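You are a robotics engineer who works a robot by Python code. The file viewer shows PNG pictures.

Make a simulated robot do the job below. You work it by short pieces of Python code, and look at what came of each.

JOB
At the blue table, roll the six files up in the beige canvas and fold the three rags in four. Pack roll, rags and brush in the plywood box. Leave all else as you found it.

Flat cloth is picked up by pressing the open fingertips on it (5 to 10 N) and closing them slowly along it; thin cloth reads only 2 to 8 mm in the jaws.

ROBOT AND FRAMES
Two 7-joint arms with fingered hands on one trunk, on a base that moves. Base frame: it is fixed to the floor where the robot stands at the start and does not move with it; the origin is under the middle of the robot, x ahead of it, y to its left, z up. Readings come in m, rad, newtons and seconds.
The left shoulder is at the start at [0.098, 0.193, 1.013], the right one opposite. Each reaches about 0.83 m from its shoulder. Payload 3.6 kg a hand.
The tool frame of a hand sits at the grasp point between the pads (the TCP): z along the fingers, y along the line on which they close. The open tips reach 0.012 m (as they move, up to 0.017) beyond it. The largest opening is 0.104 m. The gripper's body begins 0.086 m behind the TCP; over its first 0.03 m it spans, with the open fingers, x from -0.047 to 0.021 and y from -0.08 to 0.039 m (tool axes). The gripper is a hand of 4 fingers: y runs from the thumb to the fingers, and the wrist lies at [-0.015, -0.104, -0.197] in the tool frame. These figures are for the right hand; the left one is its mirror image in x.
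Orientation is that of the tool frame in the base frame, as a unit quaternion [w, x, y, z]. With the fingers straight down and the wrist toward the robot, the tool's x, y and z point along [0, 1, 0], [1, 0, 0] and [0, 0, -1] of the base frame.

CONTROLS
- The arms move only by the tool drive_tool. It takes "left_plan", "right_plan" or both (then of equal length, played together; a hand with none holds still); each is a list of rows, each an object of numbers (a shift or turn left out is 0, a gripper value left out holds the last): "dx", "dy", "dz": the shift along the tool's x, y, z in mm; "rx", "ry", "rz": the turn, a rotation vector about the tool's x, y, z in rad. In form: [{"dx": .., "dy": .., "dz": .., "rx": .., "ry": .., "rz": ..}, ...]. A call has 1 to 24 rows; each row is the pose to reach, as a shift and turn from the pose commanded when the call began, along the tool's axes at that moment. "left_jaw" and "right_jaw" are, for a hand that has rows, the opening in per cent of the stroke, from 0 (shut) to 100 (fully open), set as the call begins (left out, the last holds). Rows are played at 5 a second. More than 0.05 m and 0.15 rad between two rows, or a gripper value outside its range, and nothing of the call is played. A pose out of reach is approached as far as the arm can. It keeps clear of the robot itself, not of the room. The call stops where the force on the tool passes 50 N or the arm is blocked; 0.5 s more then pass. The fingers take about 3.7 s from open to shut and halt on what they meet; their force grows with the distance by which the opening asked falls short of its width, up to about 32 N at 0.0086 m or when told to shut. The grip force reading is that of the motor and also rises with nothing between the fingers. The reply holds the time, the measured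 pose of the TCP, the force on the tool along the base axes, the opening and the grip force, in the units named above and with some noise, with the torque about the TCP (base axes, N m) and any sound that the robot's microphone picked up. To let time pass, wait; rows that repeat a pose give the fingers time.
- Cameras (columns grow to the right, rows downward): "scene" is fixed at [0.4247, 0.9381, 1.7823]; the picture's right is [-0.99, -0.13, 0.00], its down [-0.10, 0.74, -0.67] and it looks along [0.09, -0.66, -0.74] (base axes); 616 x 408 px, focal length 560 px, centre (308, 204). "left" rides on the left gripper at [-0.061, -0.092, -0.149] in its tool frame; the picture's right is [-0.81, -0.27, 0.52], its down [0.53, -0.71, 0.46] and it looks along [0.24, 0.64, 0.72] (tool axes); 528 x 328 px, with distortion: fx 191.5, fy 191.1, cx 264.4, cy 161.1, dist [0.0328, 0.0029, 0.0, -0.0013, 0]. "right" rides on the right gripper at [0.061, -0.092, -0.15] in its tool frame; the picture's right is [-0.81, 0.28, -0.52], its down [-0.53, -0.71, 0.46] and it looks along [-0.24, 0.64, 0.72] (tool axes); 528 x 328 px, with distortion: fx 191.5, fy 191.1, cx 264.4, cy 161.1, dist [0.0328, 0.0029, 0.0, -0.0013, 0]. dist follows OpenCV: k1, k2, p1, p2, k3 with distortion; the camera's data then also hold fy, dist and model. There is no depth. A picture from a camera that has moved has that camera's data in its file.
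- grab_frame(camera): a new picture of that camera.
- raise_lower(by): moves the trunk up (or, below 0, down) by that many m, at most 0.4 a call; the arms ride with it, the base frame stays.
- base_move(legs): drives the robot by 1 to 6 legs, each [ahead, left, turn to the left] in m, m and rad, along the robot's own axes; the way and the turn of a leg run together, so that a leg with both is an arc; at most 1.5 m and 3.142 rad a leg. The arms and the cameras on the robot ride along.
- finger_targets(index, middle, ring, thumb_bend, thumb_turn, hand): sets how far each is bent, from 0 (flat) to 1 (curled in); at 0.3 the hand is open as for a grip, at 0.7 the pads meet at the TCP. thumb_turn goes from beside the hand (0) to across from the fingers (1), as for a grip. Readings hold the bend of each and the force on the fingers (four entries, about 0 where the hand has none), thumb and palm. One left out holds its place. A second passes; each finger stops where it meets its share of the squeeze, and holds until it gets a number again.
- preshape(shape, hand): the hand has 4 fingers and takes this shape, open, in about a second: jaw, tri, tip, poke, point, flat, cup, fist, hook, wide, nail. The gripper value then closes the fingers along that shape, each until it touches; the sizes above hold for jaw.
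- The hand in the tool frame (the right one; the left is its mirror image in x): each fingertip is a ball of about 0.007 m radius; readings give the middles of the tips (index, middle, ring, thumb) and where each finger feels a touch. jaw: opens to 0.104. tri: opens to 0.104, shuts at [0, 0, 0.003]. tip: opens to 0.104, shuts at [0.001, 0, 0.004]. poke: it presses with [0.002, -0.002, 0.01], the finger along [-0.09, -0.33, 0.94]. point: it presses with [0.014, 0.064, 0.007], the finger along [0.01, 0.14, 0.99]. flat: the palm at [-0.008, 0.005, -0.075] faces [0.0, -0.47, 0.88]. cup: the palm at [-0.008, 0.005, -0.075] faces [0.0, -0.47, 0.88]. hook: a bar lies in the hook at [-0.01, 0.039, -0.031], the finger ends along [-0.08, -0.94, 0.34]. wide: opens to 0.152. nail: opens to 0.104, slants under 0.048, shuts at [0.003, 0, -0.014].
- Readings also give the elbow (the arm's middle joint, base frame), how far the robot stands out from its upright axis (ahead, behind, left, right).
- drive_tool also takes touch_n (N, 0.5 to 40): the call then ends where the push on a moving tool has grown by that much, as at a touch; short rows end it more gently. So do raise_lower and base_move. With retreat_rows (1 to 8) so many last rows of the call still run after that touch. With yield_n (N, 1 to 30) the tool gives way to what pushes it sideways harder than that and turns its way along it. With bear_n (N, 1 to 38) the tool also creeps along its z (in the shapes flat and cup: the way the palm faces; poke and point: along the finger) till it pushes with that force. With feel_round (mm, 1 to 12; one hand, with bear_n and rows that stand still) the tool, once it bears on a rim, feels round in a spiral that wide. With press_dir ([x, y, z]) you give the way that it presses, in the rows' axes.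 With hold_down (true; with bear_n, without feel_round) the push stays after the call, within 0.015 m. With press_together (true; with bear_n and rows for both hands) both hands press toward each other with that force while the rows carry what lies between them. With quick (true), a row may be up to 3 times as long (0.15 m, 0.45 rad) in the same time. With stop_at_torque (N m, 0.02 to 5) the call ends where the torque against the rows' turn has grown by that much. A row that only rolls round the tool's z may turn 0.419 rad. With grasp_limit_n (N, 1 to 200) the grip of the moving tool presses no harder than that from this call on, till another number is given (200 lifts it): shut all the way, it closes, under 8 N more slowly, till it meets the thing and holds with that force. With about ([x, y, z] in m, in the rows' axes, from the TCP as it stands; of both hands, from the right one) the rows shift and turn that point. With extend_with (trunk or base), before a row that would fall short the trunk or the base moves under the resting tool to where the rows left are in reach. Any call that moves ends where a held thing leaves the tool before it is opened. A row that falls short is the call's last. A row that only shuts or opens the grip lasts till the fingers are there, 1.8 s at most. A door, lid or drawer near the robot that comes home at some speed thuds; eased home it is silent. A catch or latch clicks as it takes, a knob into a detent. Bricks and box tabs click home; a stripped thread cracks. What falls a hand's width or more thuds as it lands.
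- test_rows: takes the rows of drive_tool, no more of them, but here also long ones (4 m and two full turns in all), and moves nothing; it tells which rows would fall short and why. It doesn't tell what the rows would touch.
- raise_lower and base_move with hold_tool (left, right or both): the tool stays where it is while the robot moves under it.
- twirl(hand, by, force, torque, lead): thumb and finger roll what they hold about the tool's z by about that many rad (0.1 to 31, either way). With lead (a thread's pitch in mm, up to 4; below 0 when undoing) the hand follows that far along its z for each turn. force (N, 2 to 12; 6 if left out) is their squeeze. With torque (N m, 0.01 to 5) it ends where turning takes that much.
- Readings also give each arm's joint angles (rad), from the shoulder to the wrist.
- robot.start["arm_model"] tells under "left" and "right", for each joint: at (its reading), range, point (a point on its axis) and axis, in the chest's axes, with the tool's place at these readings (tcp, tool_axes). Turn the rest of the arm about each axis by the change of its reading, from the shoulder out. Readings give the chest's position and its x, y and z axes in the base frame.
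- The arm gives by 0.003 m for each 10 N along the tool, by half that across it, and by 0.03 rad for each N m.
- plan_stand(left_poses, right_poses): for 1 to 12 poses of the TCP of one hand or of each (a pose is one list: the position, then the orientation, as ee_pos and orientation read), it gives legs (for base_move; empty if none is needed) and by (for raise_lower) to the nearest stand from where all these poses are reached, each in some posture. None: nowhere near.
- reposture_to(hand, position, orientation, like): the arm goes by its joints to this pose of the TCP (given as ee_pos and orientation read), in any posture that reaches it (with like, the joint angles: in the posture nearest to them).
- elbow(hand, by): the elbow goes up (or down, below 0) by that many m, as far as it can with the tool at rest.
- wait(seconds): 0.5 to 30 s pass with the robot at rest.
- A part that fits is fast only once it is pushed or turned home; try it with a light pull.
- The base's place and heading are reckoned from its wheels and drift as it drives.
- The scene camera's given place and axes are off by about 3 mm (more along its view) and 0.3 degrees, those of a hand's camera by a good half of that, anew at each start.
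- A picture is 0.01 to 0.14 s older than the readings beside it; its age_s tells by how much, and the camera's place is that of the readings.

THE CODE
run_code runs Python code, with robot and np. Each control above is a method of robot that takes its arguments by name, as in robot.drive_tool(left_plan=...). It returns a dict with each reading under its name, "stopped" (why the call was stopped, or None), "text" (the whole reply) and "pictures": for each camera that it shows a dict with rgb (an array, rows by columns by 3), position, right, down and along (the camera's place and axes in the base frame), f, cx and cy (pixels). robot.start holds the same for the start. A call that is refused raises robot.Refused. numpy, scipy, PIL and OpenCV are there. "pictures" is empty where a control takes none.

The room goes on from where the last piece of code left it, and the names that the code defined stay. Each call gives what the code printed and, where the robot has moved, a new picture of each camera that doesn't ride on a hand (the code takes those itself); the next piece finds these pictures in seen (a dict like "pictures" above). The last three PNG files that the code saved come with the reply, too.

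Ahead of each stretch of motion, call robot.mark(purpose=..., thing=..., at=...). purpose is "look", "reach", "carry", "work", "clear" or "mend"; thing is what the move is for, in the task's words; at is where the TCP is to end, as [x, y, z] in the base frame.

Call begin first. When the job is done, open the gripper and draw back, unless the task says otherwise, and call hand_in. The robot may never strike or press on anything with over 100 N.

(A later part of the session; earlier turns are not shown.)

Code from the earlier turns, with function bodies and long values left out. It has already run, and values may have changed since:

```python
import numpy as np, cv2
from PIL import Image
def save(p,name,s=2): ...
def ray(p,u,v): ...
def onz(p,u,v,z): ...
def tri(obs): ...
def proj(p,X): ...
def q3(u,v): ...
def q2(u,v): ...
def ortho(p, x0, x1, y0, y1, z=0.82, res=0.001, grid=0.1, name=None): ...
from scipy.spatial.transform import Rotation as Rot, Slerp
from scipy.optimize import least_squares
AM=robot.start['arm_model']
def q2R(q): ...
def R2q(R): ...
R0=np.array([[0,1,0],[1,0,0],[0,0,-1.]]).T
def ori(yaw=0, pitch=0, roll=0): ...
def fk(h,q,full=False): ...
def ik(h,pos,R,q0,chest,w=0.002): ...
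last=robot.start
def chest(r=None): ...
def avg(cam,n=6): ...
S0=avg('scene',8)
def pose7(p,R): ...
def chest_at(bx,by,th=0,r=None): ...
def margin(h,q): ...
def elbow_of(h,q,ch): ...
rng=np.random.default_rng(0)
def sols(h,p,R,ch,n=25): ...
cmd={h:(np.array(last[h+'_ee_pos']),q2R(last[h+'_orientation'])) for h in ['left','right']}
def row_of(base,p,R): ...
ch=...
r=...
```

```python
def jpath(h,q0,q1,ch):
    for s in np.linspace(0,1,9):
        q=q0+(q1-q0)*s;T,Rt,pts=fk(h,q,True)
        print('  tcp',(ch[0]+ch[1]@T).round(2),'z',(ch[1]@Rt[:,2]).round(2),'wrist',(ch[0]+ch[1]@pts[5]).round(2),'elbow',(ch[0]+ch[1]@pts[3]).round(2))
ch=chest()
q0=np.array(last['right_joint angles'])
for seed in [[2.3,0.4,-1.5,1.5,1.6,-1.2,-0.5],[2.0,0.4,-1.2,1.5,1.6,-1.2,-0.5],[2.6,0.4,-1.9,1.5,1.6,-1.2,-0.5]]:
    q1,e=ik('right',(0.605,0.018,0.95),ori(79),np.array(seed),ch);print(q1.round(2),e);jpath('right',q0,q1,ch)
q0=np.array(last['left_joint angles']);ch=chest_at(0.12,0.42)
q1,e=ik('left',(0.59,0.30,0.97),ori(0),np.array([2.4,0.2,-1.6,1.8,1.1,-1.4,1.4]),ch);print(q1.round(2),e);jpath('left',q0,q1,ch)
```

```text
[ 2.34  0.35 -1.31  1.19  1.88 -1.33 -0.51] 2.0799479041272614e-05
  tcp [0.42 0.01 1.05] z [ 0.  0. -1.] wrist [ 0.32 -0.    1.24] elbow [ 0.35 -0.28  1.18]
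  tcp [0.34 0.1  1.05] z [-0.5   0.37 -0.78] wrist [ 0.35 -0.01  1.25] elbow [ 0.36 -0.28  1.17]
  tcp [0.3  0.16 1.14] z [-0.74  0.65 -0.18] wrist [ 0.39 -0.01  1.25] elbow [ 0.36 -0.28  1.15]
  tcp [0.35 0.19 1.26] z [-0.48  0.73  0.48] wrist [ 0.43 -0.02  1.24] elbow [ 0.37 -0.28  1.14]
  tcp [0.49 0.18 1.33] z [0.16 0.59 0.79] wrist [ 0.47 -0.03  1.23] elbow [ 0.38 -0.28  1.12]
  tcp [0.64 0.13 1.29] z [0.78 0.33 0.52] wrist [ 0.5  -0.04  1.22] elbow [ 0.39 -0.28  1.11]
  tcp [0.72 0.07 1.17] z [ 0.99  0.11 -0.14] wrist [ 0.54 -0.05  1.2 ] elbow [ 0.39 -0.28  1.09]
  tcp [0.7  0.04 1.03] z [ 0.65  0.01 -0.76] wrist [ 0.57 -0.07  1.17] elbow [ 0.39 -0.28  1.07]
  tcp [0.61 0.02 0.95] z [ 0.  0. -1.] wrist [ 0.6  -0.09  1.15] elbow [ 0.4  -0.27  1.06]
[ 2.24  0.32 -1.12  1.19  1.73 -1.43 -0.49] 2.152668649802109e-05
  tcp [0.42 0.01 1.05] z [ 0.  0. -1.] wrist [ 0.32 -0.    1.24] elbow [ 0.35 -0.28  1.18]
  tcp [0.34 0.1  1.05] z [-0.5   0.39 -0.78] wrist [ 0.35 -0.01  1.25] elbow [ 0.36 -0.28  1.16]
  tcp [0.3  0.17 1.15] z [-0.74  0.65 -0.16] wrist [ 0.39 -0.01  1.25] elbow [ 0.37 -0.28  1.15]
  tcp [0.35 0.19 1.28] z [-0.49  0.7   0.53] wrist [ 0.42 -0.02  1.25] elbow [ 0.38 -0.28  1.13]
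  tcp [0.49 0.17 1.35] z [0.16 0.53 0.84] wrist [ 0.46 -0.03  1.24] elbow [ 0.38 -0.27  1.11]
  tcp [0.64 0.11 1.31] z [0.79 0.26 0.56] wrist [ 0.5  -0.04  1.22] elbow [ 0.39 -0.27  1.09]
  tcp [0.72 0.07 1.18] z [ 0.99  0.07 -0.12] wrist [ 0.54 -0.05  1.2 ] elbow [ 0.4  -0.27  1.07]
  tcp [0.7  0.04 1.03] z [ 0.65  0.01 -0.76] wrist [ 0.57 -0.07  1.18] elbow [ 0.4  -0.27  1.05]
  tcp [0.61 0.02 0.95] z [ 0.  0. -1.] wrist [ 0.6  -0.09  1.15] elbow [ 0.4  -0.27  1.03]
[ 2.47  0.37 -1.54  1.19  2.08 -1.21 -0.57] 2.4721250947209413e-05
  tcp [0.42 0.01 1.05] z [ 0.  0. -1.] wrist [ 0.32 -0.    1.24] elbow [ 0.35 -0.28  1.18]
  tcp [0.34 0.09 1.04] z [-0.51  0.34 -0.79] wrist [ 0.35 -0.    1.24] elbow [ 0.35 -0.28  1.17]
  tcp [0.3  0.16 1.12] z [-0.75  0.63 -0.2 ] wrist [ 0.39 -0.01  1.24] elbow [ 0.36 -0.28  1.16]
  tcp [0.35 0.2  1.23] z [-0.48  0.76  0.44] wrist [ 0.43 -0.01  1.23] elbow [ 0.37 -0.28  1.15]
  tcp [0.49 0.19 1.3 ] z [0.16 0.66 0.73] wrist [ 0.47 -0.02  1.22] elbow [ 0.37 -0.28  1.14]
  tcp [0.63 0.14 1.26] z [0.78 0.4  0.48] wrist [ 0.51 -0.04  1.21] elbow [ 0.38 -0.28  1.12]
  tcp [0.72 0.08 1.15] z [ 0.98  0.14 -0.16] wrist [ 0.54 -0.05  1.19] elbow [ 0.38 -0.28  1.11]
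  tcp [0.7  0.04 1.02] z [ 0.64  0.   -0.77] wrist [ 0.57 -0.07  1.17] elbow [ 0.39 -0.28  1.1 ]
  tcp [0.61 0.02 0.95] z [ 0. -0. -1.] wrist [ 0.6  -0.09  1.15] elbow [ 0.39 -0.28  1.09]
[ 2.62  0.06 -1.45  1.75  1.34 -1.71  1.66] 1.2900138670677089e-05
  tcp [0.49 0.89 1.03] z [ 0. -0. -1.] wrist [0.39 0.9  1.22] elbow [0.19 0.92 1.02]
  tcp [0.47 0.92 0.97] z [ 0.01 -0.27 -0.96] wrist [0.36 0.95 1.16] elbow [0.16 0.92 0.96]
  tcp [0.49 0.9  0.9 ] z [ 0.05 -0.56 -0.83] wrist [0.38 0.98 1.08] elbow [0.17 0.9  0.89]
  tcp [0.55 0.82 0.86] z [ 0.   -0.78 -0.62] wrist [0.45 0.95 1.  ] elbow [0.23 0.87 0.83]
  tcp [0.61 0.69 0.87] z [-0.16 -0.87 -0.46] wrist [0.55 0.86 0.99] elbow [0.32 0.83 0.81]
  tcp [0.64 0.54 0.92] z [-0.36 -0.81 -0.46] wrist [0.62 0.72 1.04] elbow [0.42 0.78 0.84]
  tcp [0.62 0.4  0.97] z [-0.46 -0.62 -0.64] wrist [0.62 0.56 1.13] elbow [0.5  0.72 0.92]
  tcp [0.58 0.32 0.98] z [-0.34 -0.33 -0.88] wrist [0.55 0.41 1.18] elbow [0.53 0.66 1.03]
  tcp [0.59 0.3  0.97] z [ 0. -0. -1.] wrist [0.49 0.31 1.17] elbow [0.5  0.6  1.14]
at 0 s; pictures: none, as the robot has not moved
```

```python
from scipy.interpolate import CubicSpline, PchipInterpolator
HS=['left','right']
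def meas(h,r=None):
    r=r or last; return np.array(r[h+'_ee_pos']),q2R(r[h+'_orientation'])
def ang(R):
    e=Rot.from_matrix(R@R0.T).as_euler('ZYX',degrees=True); return np.array([e[0],-e[1],e[2]]).round(1)
def show(r,hands=HS):
    print('t',r['t'],'stopped:',r['stopped'])
    for h in hands:
        p,R=meas(h,r)
        print(' ',h,p,'ypr',ang(R),'F',r[h+'_ft_force'],'w',r[h+'_grip_width'],'gf',r[h+'_grip_force'],'ff',r[h+'_finger forces'],'q',np.round(r[h+'_joint angles'],2))
    extra=[l for l in r['text'].split('\n') if not any(l.startswith(k) for k in ['t:','left_','right_','trunk travel','robot x','stands out','chest '])]
    if extra: print('  ',' | '.join(extra))
def took(r,sync=HS,hands=HS):
    global last
    last=r
    for h in sync: cmd[h]=meas(h,r)
    show(r,hands); return r
def tips(h,r=None):
    r=r or last;p,R=meas(h,r);return p+np.array(r[h+'_fingertips'])@R.T
def path(start,wps,n):
    # smooth path through waypoints (p,R), n rows, eased in and out
    Ps=np.array([start[0]]+[np.array(w[0],float) for w in wps]);Rs=[start[1]]+[w[1] for w in wps]
    d=[max(np.linalg.norm(Ps[i+1]-Ps[i]),0.25*Rot.from_matrix(Rs[i].T@Rs[i+1]).magnitude(),1e-4)**0.75 for i in range(len(wps))]
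    s=np.r_[0,np.cumsum(d)];s/=s[-1]
    f=PchipInterpolator(s,Ps);sl=Slerp(s,Rot.from_matrix(np.array(Rs)))
    u=np.arange(1,n+1)/n;u=np.clip(0.45*u+0.55*(0.5-0.5*np.cos(np.pi*u)),0,1)
    return [(f(x),sl(x).as_matrix()) for x in u]
def stepmax(start,pp):
    a=[start]+pp
    return max(np.linalg.norm(a[i+1][0]-a[i][0]) for i in range(len(pp))),max(Rot.from_matrix(a[i][1].T@a[i+1][1]).magnitude() for i in range(len(pp)))
def plan(L=None,R=None,v=0.045,w=0.14,n=None):
    W={h:x for h,x in zip(HS,[L,R]) if x is not None}
    n=n or 1
    while True:
        pp={h:path(cmd[h],W[h],n) for h in W}
        if all(stepmax(cmd[h],pp[h])[0]<=v and stepmax(cmd[h],pp[h])[1]<=w for h in W): return pp
        n+=1
def play(pp,lj=None,rj=None,quiet=False,**kw):
    global last
    n=len(next(iter(pp.values())));k=int(np.ceil(n/24));cuts=np.linspace(0,n,k+1).round().astype(int)
    for a,b in zip(cuts[:-1],cuts[1:]):
        args={h+'_plan':[row_of(cmd[h],*x) for x in pp[h][a:b]] for h in pp}
        if lj is not None and a==0: args['left_jaw']=lj
        if rj is not None and a==0: args['right_jaw']=rj
        r=robot.drive_tool(**args,**kw);last=r
        for h in pp:
            p,R=meas(h,r);t=pp[h][b-1]
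            off=np.linalg.norm(p-t[0])>0.008 or Rot.from_matrix(R.T@t[1]).magnitude()>0.06
            if r['stopped'] or off or 'bear_n' in kw or 'yield_n' in kw: cmd[h]=(p,R)
            else: cmd[h]=(np.array(t[0]),t[1])
            if off and not r['stopped'] and 'bear_n' not in kw: print('OFF',h,p-t[0])
        if r['stopped']: break
    if not quiet or r['stopped']: show(r,list(pp))
    return r
def go(L=None,R=None,lj=None,rj=None,v=0.045,w=0.14,n=None,quiet=False,**kw):
    return play(plan(L,R,v,w,n),lj,rj,quiet,**kw)
def test(L=None,R=None):
    pp=plan(L,R);args={}
    for h in pp:
        idx=np.unique(np.linspace(0,len(pp[h])-1,min(24,len(pp[h]))).round().astype(int))
        args[h+'_plan']=[row_of(cmd[h],*pp[h][i]) for i in idx]
    t=robot.test_rows(**args)['text'];print(' | '.join(l for l in t.split('\n') if 'fingertips' not in l))
def mark(purpose,thing,at): robot.mark(purpose=purpose,thing=thing,at=[float(x) for x in at])
def pic(c): return robot.grab_frame(camera=c)['pictures'][c]

pC=np.array([0.588,0.241,0.96]);RC=ori(1.5)
pE=np.array([0.604,0.018,0.95]);RE=ori(79)
qL,e=ik('left',pC,RC,np.array([2.35,0.4,-1.6,1.6,1.1,-1.4,1.4]),chest());print(qL,e)
qR,e=ik('right',pE,RE,np.array([2.35,0.35,-1.35,1.2,1.85,-1.3,-0.5]),chest());print(qR,e)
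mark('reach','file',pE)
try: took(robot.reposture_to(hand='right',position=pE.tolist(),orientation=R2q(RE),like=qR.tolist()))
except robot.Refused as ex: print('refused',ex)
```

```text
[ 2.5014  1.0067 -1.4676  1.8159  1.3198 -1.4299  0.8401] 2.17670571846445e-05
[ 2.348   0.3564 -1.323   1.1962  1.8924 -1.3197 -0.5127] 1.60737171227687e-06
t 5.0 stopped: None
  left [0.3731 0.4687 1.0267] ypr [ 0.1 -0.   0. ] F [-0.1, 0.3, 0.6] w 0.1036 gf 0.0 ff [0.0, 0.1, 0.1, 0.0, 0.0, 0.1] q [-0.62  1.4   2.08  1.9   1.68 -1.71  0.18]
  right [0.6037 0.0184 0.9499] ypr [79.2  0.2  0.2] F [0.3, 0.1, -0.1] w 0.104 gf 0.0 ff [0.0, 0.0, 0.0, 0.0, 0.0, 0.0] q [ 2.33  0.35 -1.29  1.19  1.87 -1.34 -0.51]
at 5 s; pictures: scene
```

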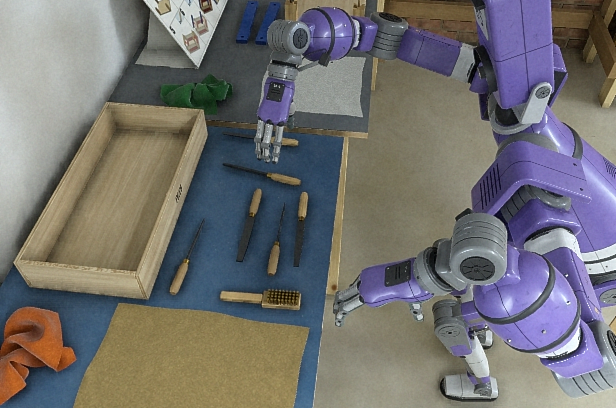

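```python
qL,e=ik('left',pC,RC,np.array([2.2,0.9,-1.3,1.8,1.1,-1.4,0.8]),chest());print(qL,e)
mark('reach','file',pC)
try: took(robot.reposture_to(hand='left',position=pC.tolist(),orientation=R2q(RC),like=qL.tolist()))
except robot.Refused as ex: print('refused',ex)
L1,R1=avg('left',4),avg('right',4)
a=np.hstack([L1['rgb'],R1['rgb']]);Image.fromarray(a).resize((2112,656),Image.LANCZOS).save('h.png')
a=ortho(L1,0.45,0.9,-0.2,0.45,z=0.83,res=0.0007,grid=0.05);b=ortho(R1,0.45,0.9,-0.2,0.45,z=0.83,res=0.0007,grid=0.05)
Image.fromarray(np.hstack([np.array(a),np.array(b)])).save('o1.png')
```

```text
[ 2.312   0.9827 -1.2178  1.8162  1.2418 -1.5389  0.8078] 4.477468338022958e-06
t 10.6 stopped: None
  left [0.5877 0.2413 0.9594] ypr [ 1.6 -0.1 -0.1] F [0.0, 0.6, 0.2] w 0.1036 gf 0.1 ff [0.0, 0.0, 0.0, 0.0, 0.0, 0.1] q [ 2.26  0.97 -1.15  1.82  1.22 -1.57  0.8 ]
  right [0.6041 0.0183 0.9495] ypr [79.2  0.1  0.2] F [0.2, -0.1, 0.0] w 0.104 gf 0.0 ff [0.0, 0.0, 0.0, 0.0, 0.1, 0.1] q [ 2.32  0.35 -1.28  1.19  1.86 -1.34 -0.51]
at 11 s; pictures: scene, o1.png
```

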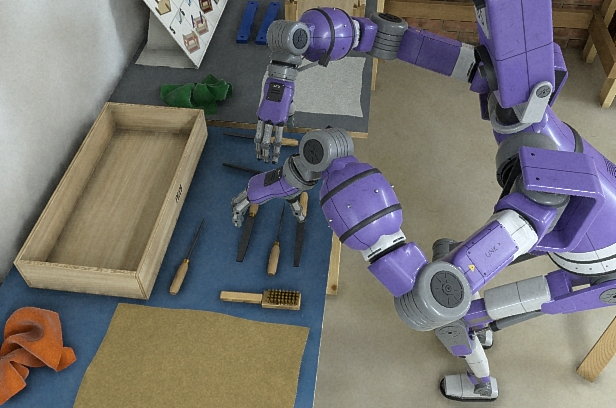

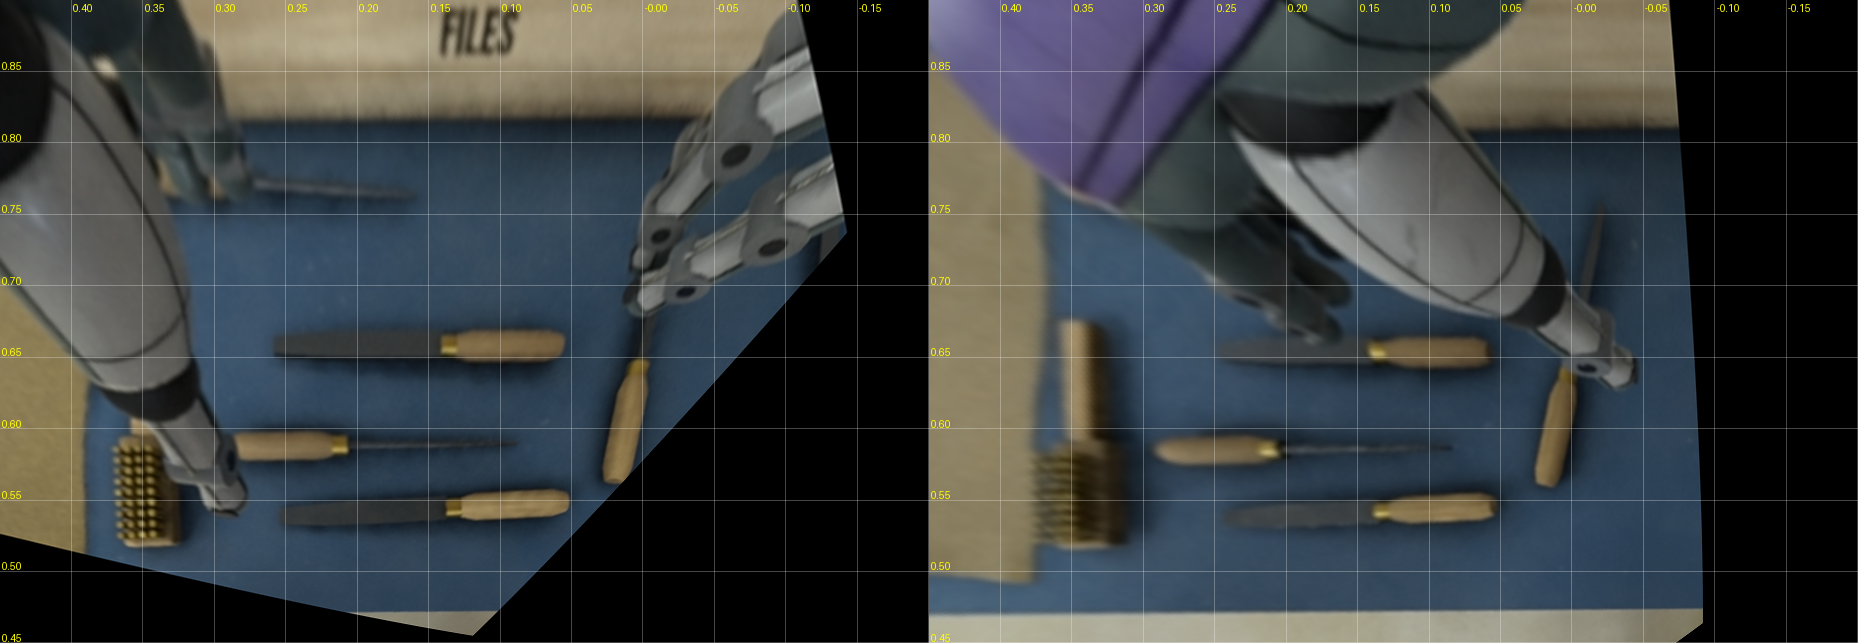

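```python
gC=np.array([0.587,0.241,0.852]);gE=np.array([0.604,0.0135,0.852])
mark('reach','files',gC)
go(L=[(gC,ori(1))],R=[(gE,ori(79))],lj=40,rj=42,n=11)
for h in HS: print(h,last[h+'_fingertips'],last[h+'_bend'])
def hands(name='h.png',n=3,s=2):
    global PL,PR
    PL,PR=avg('left',n),avg('right',n)
    a=np.hstack([PL['rgb'],PR['rgb']]);Image.fromarray(a).resize((int(1056*s),int(328*s)),Image.LANCZOS).save(name)
hands('hands.png',s=1.8)
```

```text
t 13.1 stopped: None
  left [0.5872 0.241  0.8524] ypr [ 1.1 -0.  -0.2] F [-0.4, 0.3, 0.6] w 0.0422 gf 0.1 ff [0.1, 0.0, 0.0, 0.1, 0.0, 0.0] q [ 2.02  1.04 -1.2   1.92  1.05 -1.36  0.88]
  right [0.6046 0.0135 0.8528] ypr [78.8  0.3 -0.3] F [0.1, 0.3, 0.0] w 0.0448 gf 0.0 ff [0.0, 0.0, 0.1, 0.0, 0.1, 0.0] q [ 2.13  0.41 -1.31  1.31  1.74 -1.2  -0.52]
   left joints allow a turn about the tool's z of: [2.443, -2.793] | right joints allow a turn about the tool's z of: [2.967, -0.873]
left [[-0.0064, 0.0272, 0.0044], [0.0112, 0.0281, 0.0034], [0.0264, 0.0284, -0.0008], [-0.0004, -0.0275, 0.0031]] [0.54, 0.54, 0.54, 0.54, 1.0]
right [[0.0059, 0.0296, 0.0043], [-0.0115, 0.0288, 0.0046], [-0.0267, 0.0298, 0.0], [0.0008, -0.0293, 0.0028]] [0.53, 0.53, 0.53, 0.52, 1.0]
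at 13 s; pictures: scene, hands.png
```

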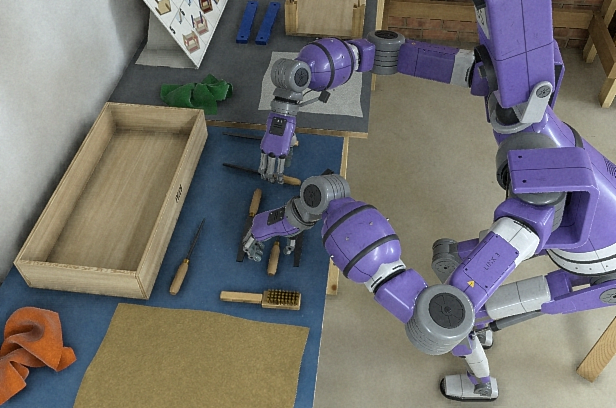

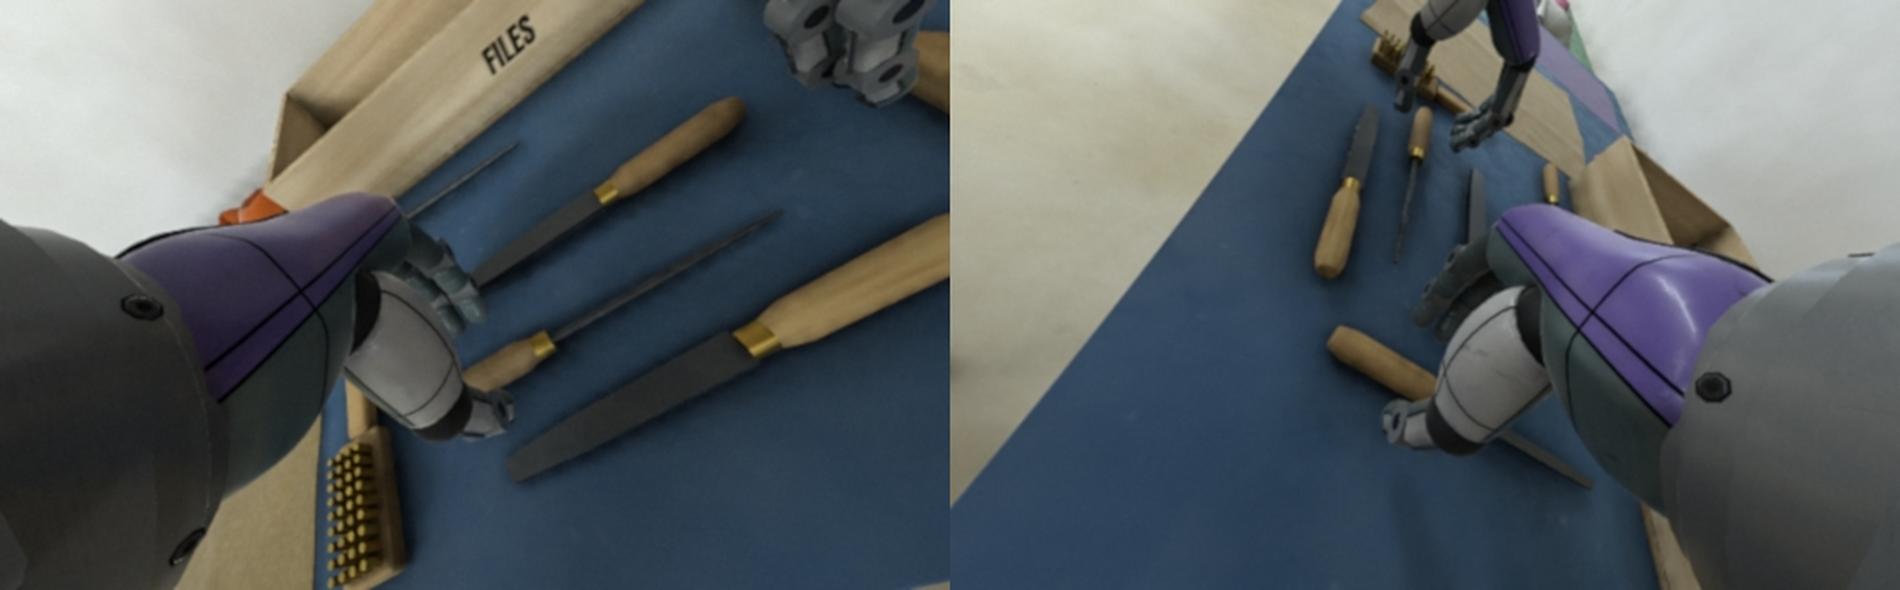

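```python
def down(h,z): 
    p,R=cmd[h];return [(np.array([p[0],p[1],z]),R)]
r=go(L=down('left',0.824),R=down('right',0.824),n=8,touch_n=3)
for h in HS: print(tips(h))
```

```text
t 15.1 stopped: stopped in row 8 (left hand): the force on the tool changed by as much as was asked; the commanded pose now lies on the row's line, as far along as the tool got
  left [0.5869 0.2406 0.832 ] ypr [ 1.1 -0.  -0.2] F [0.7, 0.2, 0.7] w 0.0422 gf 0.0 ff [0.3, 0.0, 0.1, 0.1, 0.1, 0.0] q [ 2.01  1.05 -1.25  1.93  1.02 -1.32  0.9 ]
  right [0.6045 0.0131 0.8321] ypr [78.8  0.3 -0.3] F [0.3, 0.2, 1.8] w 0.044 gf 0.1 ff [0.0, 0.0, 0.0, 0.1, 1.8, 0.0] q [ 2.12  0.42 -1.34  1.32  1.74 -1.15 -0.54]
   left joints allow a turn about the tool's z of: [2.618, -2.793] | right joints allow a turn about the tool's z of: [2.967, -0.873] | stopped in row 8 (left hand): the force on the tool changed by as much as was asked; the commanded pose now lies on the row's line, as far along as the tool got
[[0.6142 0.2347 0.8276]
 [0.6148 0.2523 0.8286]
 [0.6148 0.2676 0.8327]
 [0.559  0.2411 0.8288]]
[[ 0.6041  0.0427  0.8283]
 [ 0.6214  0.0391  0.8277]
 [ 0.6365  0.0371  0.8324]
 [ 0.5988 -0.0158  0.8288]]
at 15 s; pictures: scene
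```

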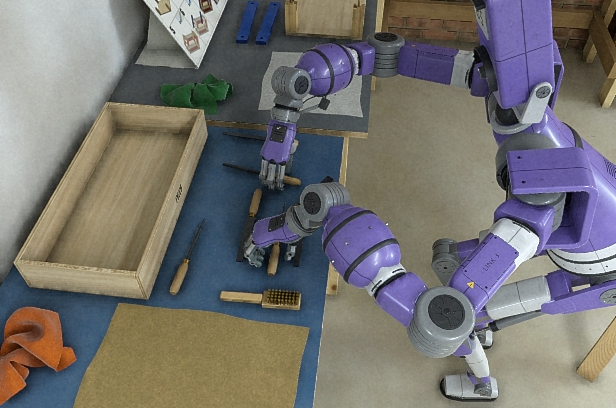

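```python
ZT=0.832
go(L=down('left',0.8335),R=down('right',0.8335),lj=0,rj=0,n=7,grasp_limit_n=20)
for h in HS: print(last[h+'_fingertips'])
```

```text
t 18.3 stopped: None
  left [0.5877 0.2411 0.8334] ypr [ 1.1 -0.1 -0.1] F [-0.1, 0.1, 0.2] w 0.0092 gf 20.3 ff [11.5, 5.1, 2.7, 0.0, 19.2, 0.1] q [ 2.01  1.05 -1.25  1.93  1.02 -1.32  0.9 ]
  right [0.6044 0.013  0.8328] ypr [78.8  0.3 -0.3] F [0.4, 0.2, -0.6] w 0.0104 gf 20.1 ff [10.9, 6.0, 2.2, 0.0, 19.1, 0.0] q [ 2.12  0.42 -1.34  1.32  1.74 -1.16 -0.54]
   left joints allow a turn about the tool's z of: [2.443, -2.793] | right joints allow a turn about the tool's z of: [2.967, -0.873]
[[-0.0037, 0.013, 0.0037], [0.011, 0.0108, 0.0044], [0.0268, 0.0069, 0.0012], [-0.0022, -0.0147, 0.003]]
[[0.0068, 0.0125, 0.0038], [-0.0114, 0.0111, 0.0037], [-0.0271, 0.0064, 0.0002], [0.0024, -0.0156, 0.0024]]
at 18 s; pictures: scene
```

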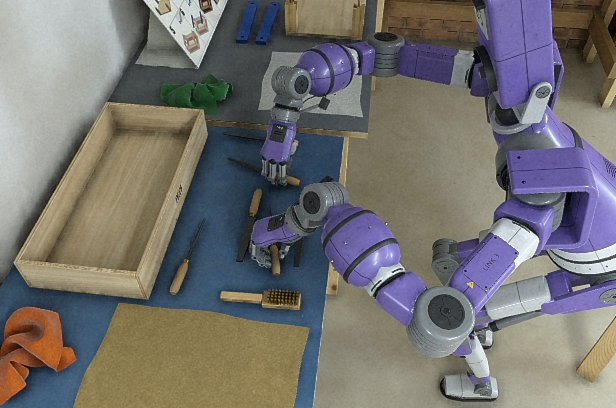

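```python
hands('hands.png',s=1.8)
S1=avg('scene',4)
a=ortho(PL,0.45,0.85,-0.15,0.4,z=0.83,res=0.0008,grid=0.05);b=ortho(S1,0.45,0.85,-0.15,0.4,z=0.83,res=0.0008,grid=0.05);c=ortho(PR,0.45,0.85,-0.15,0.4,z=0.83,res=0.0008,grid=0.05)
Image.fromarray(np.hstack([np.array(a),np.array(b),np.array(c)])).save('o1.png')
```

```text
at 18 s; pictures: hands.png
```

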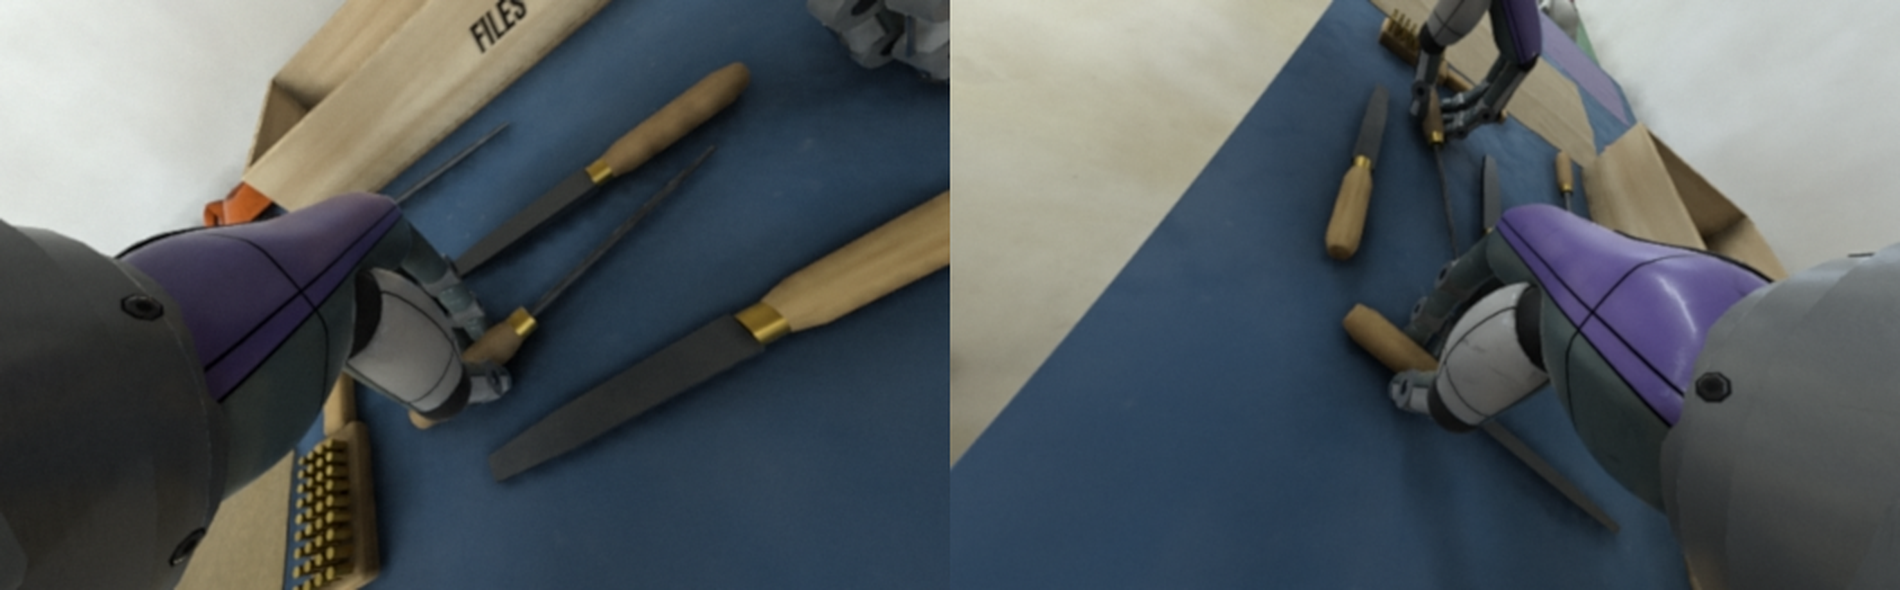

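```python
mark('carry','files',(0.72,0.6,0.95))
go(L=[((0.587,0.241,0.88),ori(1)),((0.59,0.27,0.97),ori(-12))],R=[((0.604,0.0135,0.885),ori(77)),((0.60,0.0,0.97),ori(10))])
hands('hands.png',s=1.8)
```

```text
t 21.6 stopped: None
  left [0.5903 0.2697 0.9707] ypr [-12.2  -0.    0.3] F [0.2, 0.3, 0.3] w 0.0089 gf 20.2 ff [11.0, 5.2, 3.5, 0.0, 19.8, 0.1] q [ 2.26  1.04 -1.11  1.72  1.37 -1.47  0.43]
  right [0.6004 0.0005 0.9696] ypr [ 9.9 -0.1 -0.2] F [0.4, 0.1, -0.6] w 0.0104 gf 20.1 ff [10.9, 6.5, 3.1, 0.1, 20.2, 0.0] q [ 2.54  0.4  -1.51  1.6   1.31 -1.42  1.05]
   left joints allow a turn about the tool's z of: [1.571, -2.443] | right joints allow a turn about the tool's z of: [1.745, -1.92]
at 22 s; pictures: scene, hands.png
```

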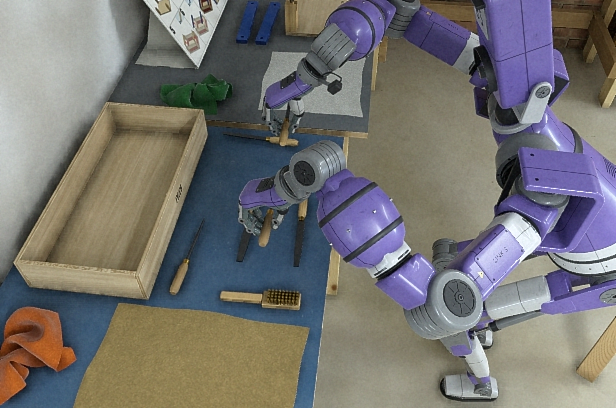

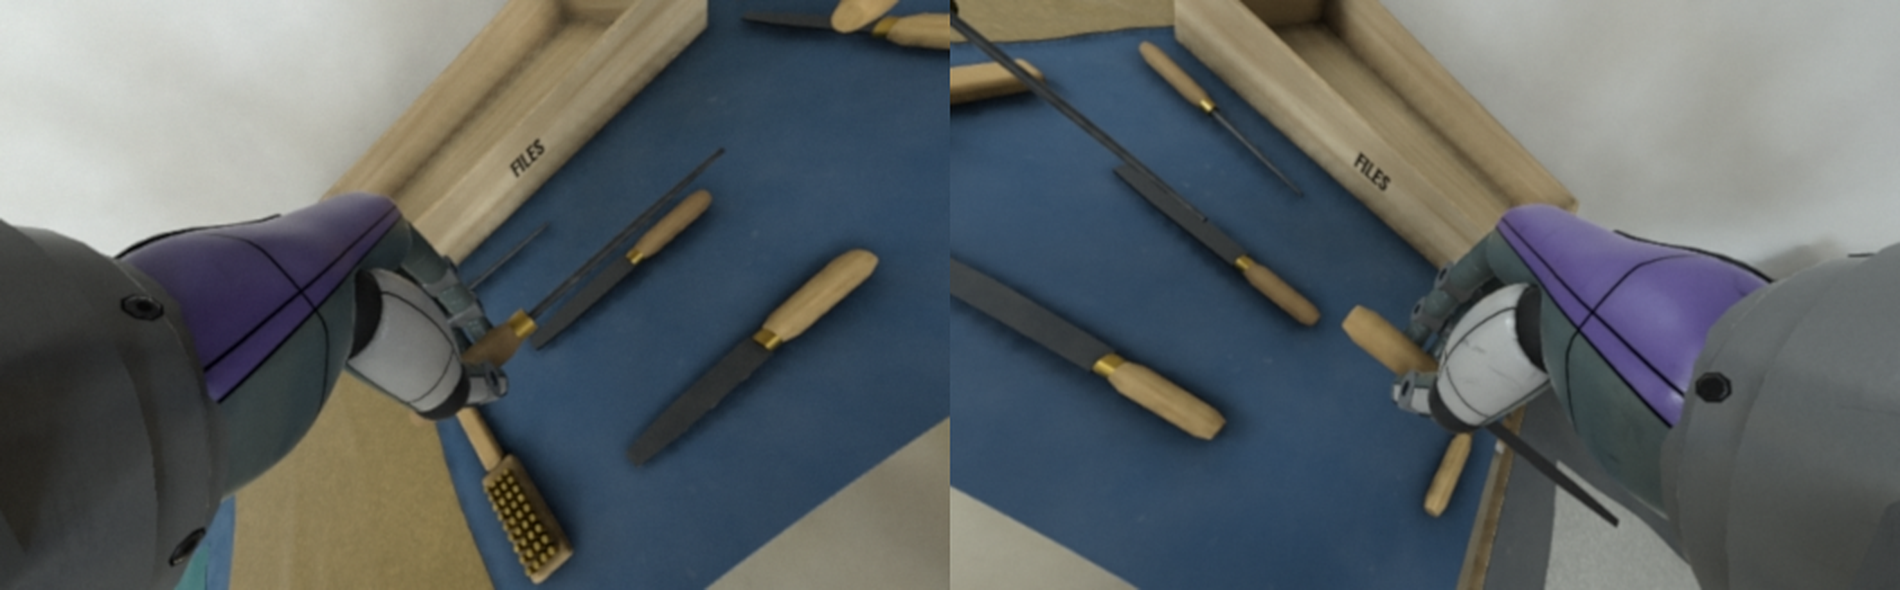

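```python
def basemove(legs,**kw):
    return took(robot.base_move(legs=legs,**kw))
def hp(u,v,s=1.8):
    u=(u+.5)/s-.5;v=(v+.5)/s-.5
    return (PL,u,v) if u<528 else (PR,u-528,v)
def intool(h,X,r=None):
    p,R=meas(h,r);return R.T@(X-p)
for nm,h,uv in [('C tip','left',(723,150)),('C fer','left',(523,322)),('E tip','right',(1618,522)),('E butt','right',(1350,314))]:
    X=onz(*hp(*uv),0.968);print(nm,X,intool(h,X))
print(tri([hp(723,150),hp(1206,220)]))
basemove([[0.12,0.42,0]]);print(last['robot x, y, heading'],last['chest position'],last['stands out'])
hands('hands.png',s=1.8)
ortho(PR,0.4,1.2,0.2,1.2,z=0.821,res=0.0008,grid=0.05,name='top.png')
```

```text
C tip [0.5889 0.1154 0.968 ] [-0.1511  0.0311  0.0018]
C fer [0.5909 0.2407 0.968 ] [-0.0283  0.0067  0.0025]
E tip [ 0.6    -0.1512  0.968 ] [-0.1493 -0.0265  0.0023]
E butt [0.5928 0.0433 0.968 ] [ 0.0434 -0.0002  0.0014]
(array([0.5847, 0.1179, 0.9704]), [0.0021, 0.0021])
t 26.1 stopped: None
  left [0.7142 0.6961 0.9697] ypr [-12.2   0.1   0.2] F [0.4, 0.2, 0.0] w 0.0092 gf 20.2 ff [10.6, 4.9, 4.8, 0.0, 20.2, 0.1] q [ 2.25  1.04 -1.11  1.72  1.37 -1.47  0.43]
  right [0.7237 0.4271 0.9695] ypr [10.  -0.2 -0.3] F [0.2, 0.2, -0.7] w 0.01 gf 19.9 ff [9.8, 6.0, 3.6, 0.0, 19.1, 0.1] q [ 2.54  0.4  -1.51  1.6   1.31 -1.42  1.05]
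[0.1243, 0.4253, -0.004] [0.2057, 0.427, 1.0253] [0.65, 0.29, 0.52, 0.35]
at 26 s; pictures: scene, hands.png, top.png
```

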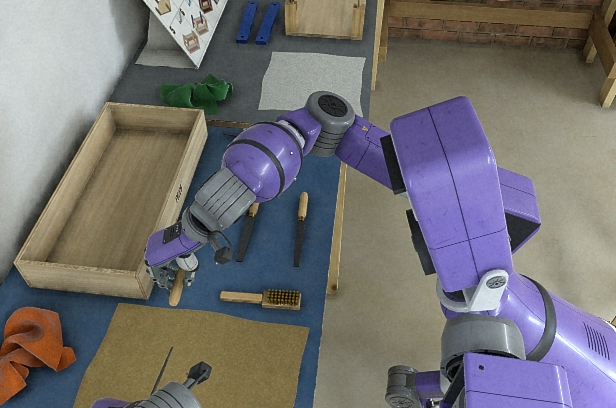

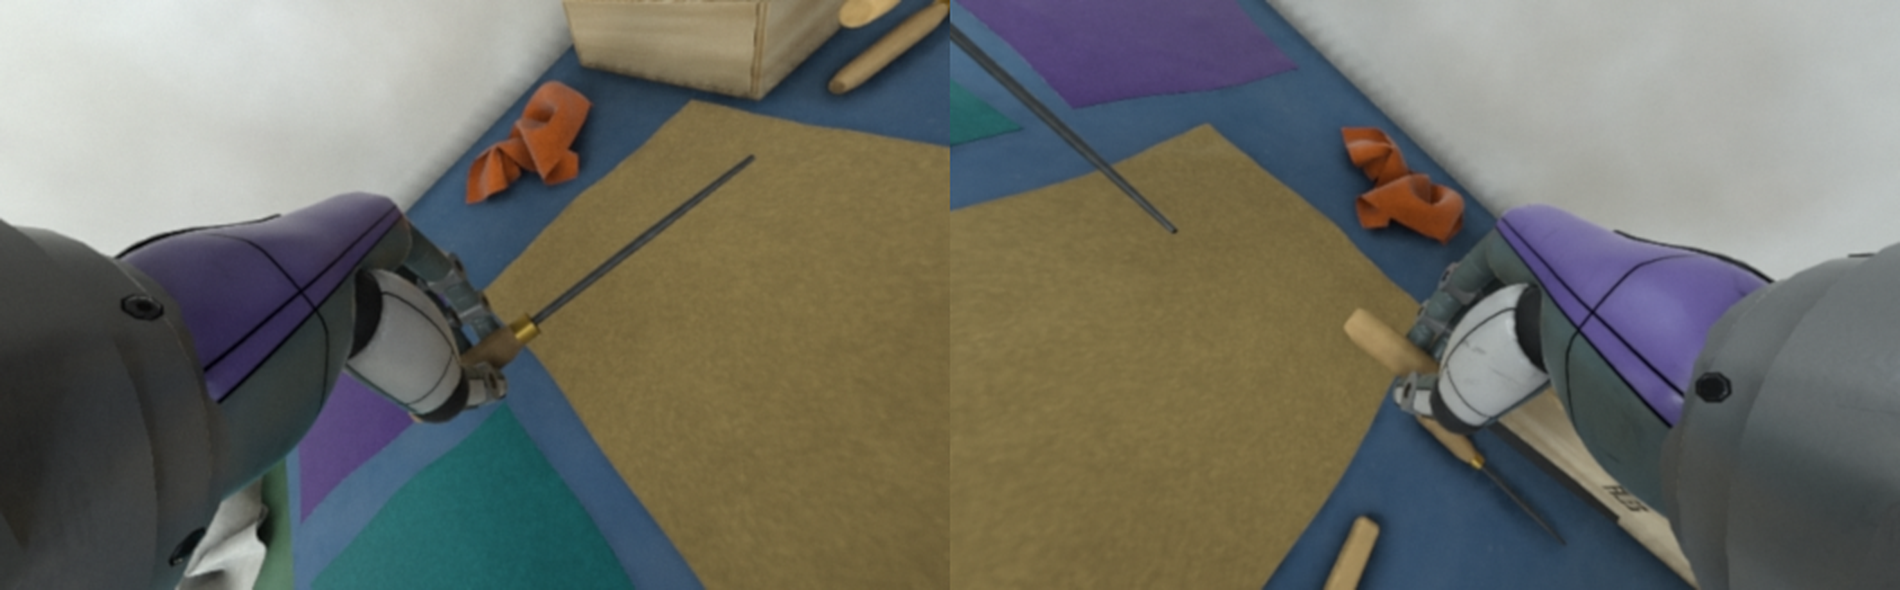

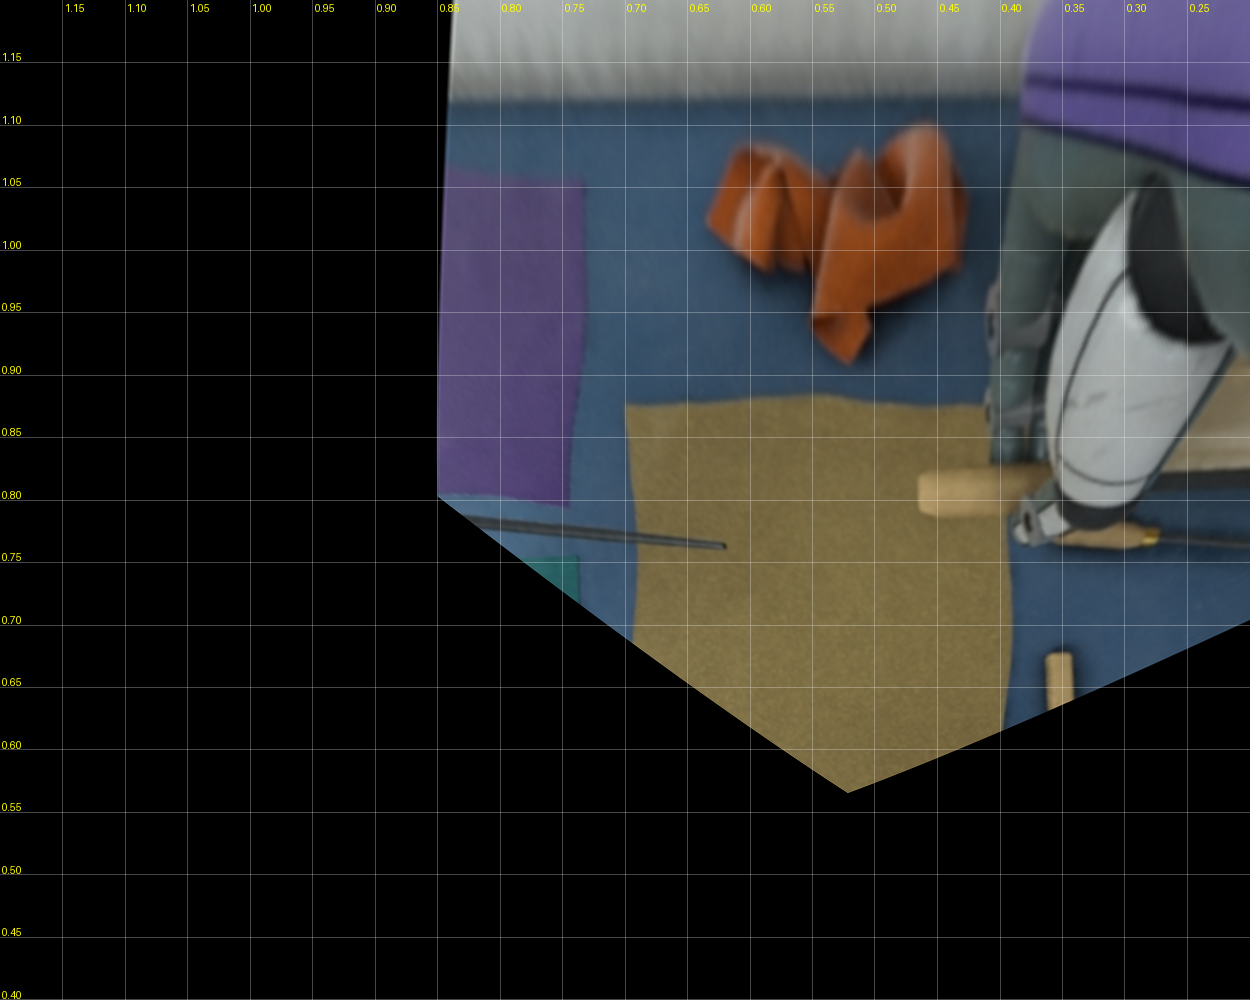

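```python
t_,e_=tri([hp(752,157),hp(1175,231)]);print(t_,e_)
f_=onz(*hp(524,329),0.967);print(f_)
tipT,ferT=intool('left',t_),intool('left',f_);print(tipT,ferT)
def place_pose(ferT,tipT,x,side,z,butt=0.082,yc=0.545,half=0.122):
    # side +1: handle to the left. gives the TCP pose that lays the file along y on lane x
    d=(tipT-ferT);d[2]=0;d/=np.linalg.norm(d);db=R0@d
    yaw=np.degrees(np.arctan2(-side,0)-np.arctan2(db[1],db[0]));yaw=(yaw+180)%360-180
    R=ori(yaw);f=ferT.copy();f[2]=0
    p=np.array([x,yc+side*(half-butt),z])-R@f
    return p,R
p,R=place_pose(ferT,tipT,0.690,+1,0.837);print(p,ang(R))
mark('carry','file',p)
go(L=[(p+[0,0.005,0.05],R),(p+[0,0,0.008],R)])
r=go(L=[(p-[0,0,0.002],R)],n=3,touch_n=2.5)
```

```text
[0.6941 0.5455 0.9725] [0.0023, 0.0023]
[0.7113 0.6689 0.967 ]
[-0.1514  0.0122 -0.0033] [-0.0272  0.0029  0.0026]
[0.6891 0.6124 0.837 ] [-4.3 -0.   0. ]
t 27.5 stopped: None
  left [0.6887 0.6122 0.8447] ypr [-4.5  0.1 -0.1] F [0.4, 0.2, -0.1] w 0.0092 gf 19.7 ff [10.9, 4.4, 4.5, 0.0, 20.0, 0.0] q [ 2.04  0.98 -1.25  2.04  1.03 -1.38  0.96]
   left joints allow a turn about the tool's z of: [3.491, -2.618]
t 28.4 stopped: None
  left [0.689  0.612  0.8353] ypr [-4.5  0.1 -0.1] F [0.4, -0.3, 0.1] w 0.0092 gf 19.9 ff [11.2, 4.2, 4.0, 0.1, 19.5, 0.0] q [ 2.02  0.99 -1.26  2.04  1.01 -1.36  0.96]
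   left joints allow a turn about the tool's z of: [3.491, -2.618]
at 28 s; pictures: scene
```

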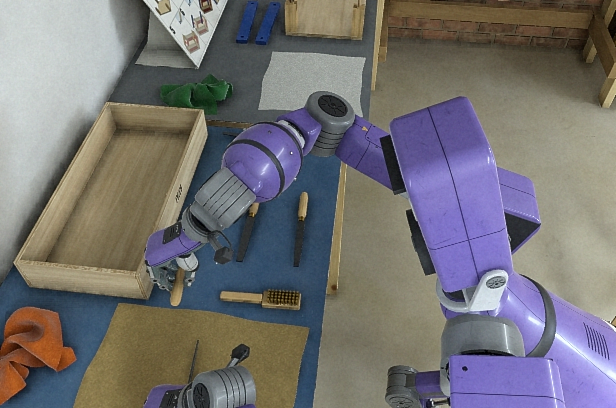

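```python
mark('clear','file',(0.66,0.80,0.93))
go(L=down('left',0.8353),lj=32,n=4,quiet=True)
p0,R_0=cmd['left']
go(L=[(p0+[0,0,0.04],R_0),((0.68,0.80,0.93),ori(-5))],lj=40)
hands('hands.png',s=1.8)
```

```text
t 32.7 stopped: None
  left [0.6801 0.8008 0.9307] ypr [-5.1 -0.   0.2] F [0.5, -0.4, 1.0] w 0.0407 gf 0.1 ff [0.1, 0.1, 0.1, 0.1, 0.0, 0.1] q [ 2.11  1.32 -1.06  1.77  1.4  -1.36  0.35]
   left joints allow a turn about the tool's z of: [1.745, -2.618]
at 33 s; pictures: scene, hands.png
```

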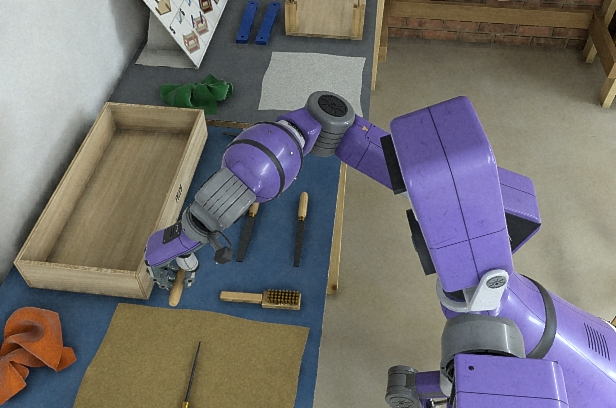

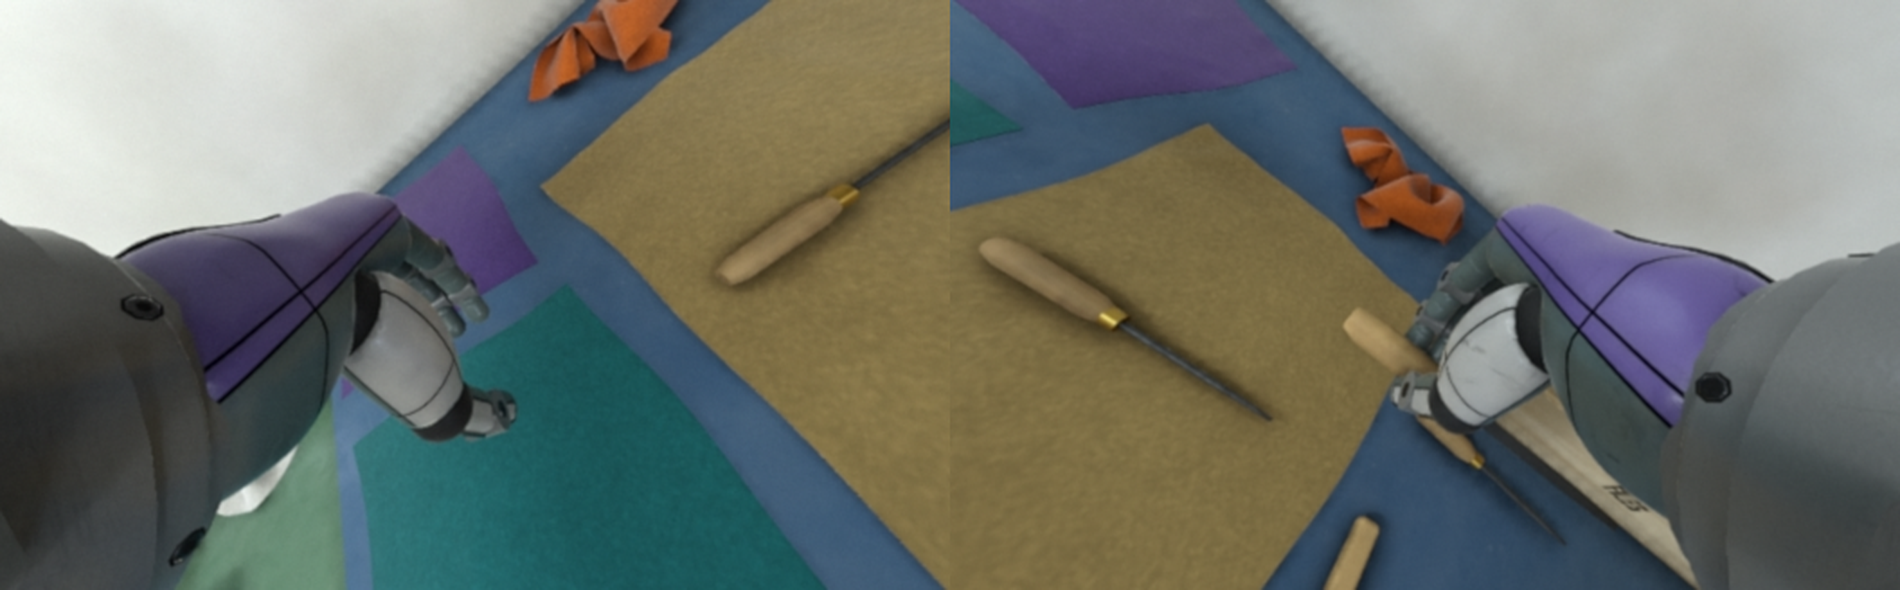

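```python
print('C butt',tri([hp(722,279),hp(982,246)]),'fer',tri([hp(843,195),hp(1112,319)]),'tip',onz(*hp(1270,418),0.824))
ferT=np.array([-0.039,-0.0105,0]);tipT=np.array([-0.1493,-0.0265,0.002])
p,R=place_pose(ferT,tipT,0.729,+1,0.8355);print(p,ang(R))
test(R=[(p+[0,0,0.05],R),(p,R)])
mark('carry','file',p)
go(R=[(p+[0,-0.01,0.055],R),(p+[0,0,0.007],R)])
r=go(R=[(p,R)],n=2,touch_n=3)
hands('hands.png',s=1.8)
```

```text
C butt (array([0.6807, 0.6599, 0.834 ]), [0.0037, 0.0037]) fer (array([0.685 , 0.5822, 0.8368]), [0.0021, 0.0021]) tip [0.6924 0.4625 0.824 ]
[0.7338 0.6251 0.8355] [ 8.3 -0.   0. ]
every row is in reach
t 34.9 stopped: None
  right [0.7341 0.6252 0.8423] ypr [8.4 0.  0.2] F [0.5, 0.2, -0.8] w 0.01 gf 20.2 ff [10.5, 5.9, 2.8, 0.1, 19.2, 0.1] q [ 2.31 -0.22 -1.61  1.06  1.08 -1.3   1.21]
   right joints allow a turn about the tool's z of: [0.175, -1.396]
t 35.7 stopped: None
  right [0.7343 0.6252 0.8361] ypr [ 8.5  0.2 -0. ] F [0.1, 0.3, -0.4] w 0.01 gf 19.7 ff [10.5, 5.9, 3.0, 0.1, 19.3, 0.0] q [ 2.3  -0.22 -1.62  1.06  1.07 -1.29  1.21]
   right joints allow a turn about the tool's z of: [0.175, -1.396]
at 36 s; pictures: scene, hands.png
```

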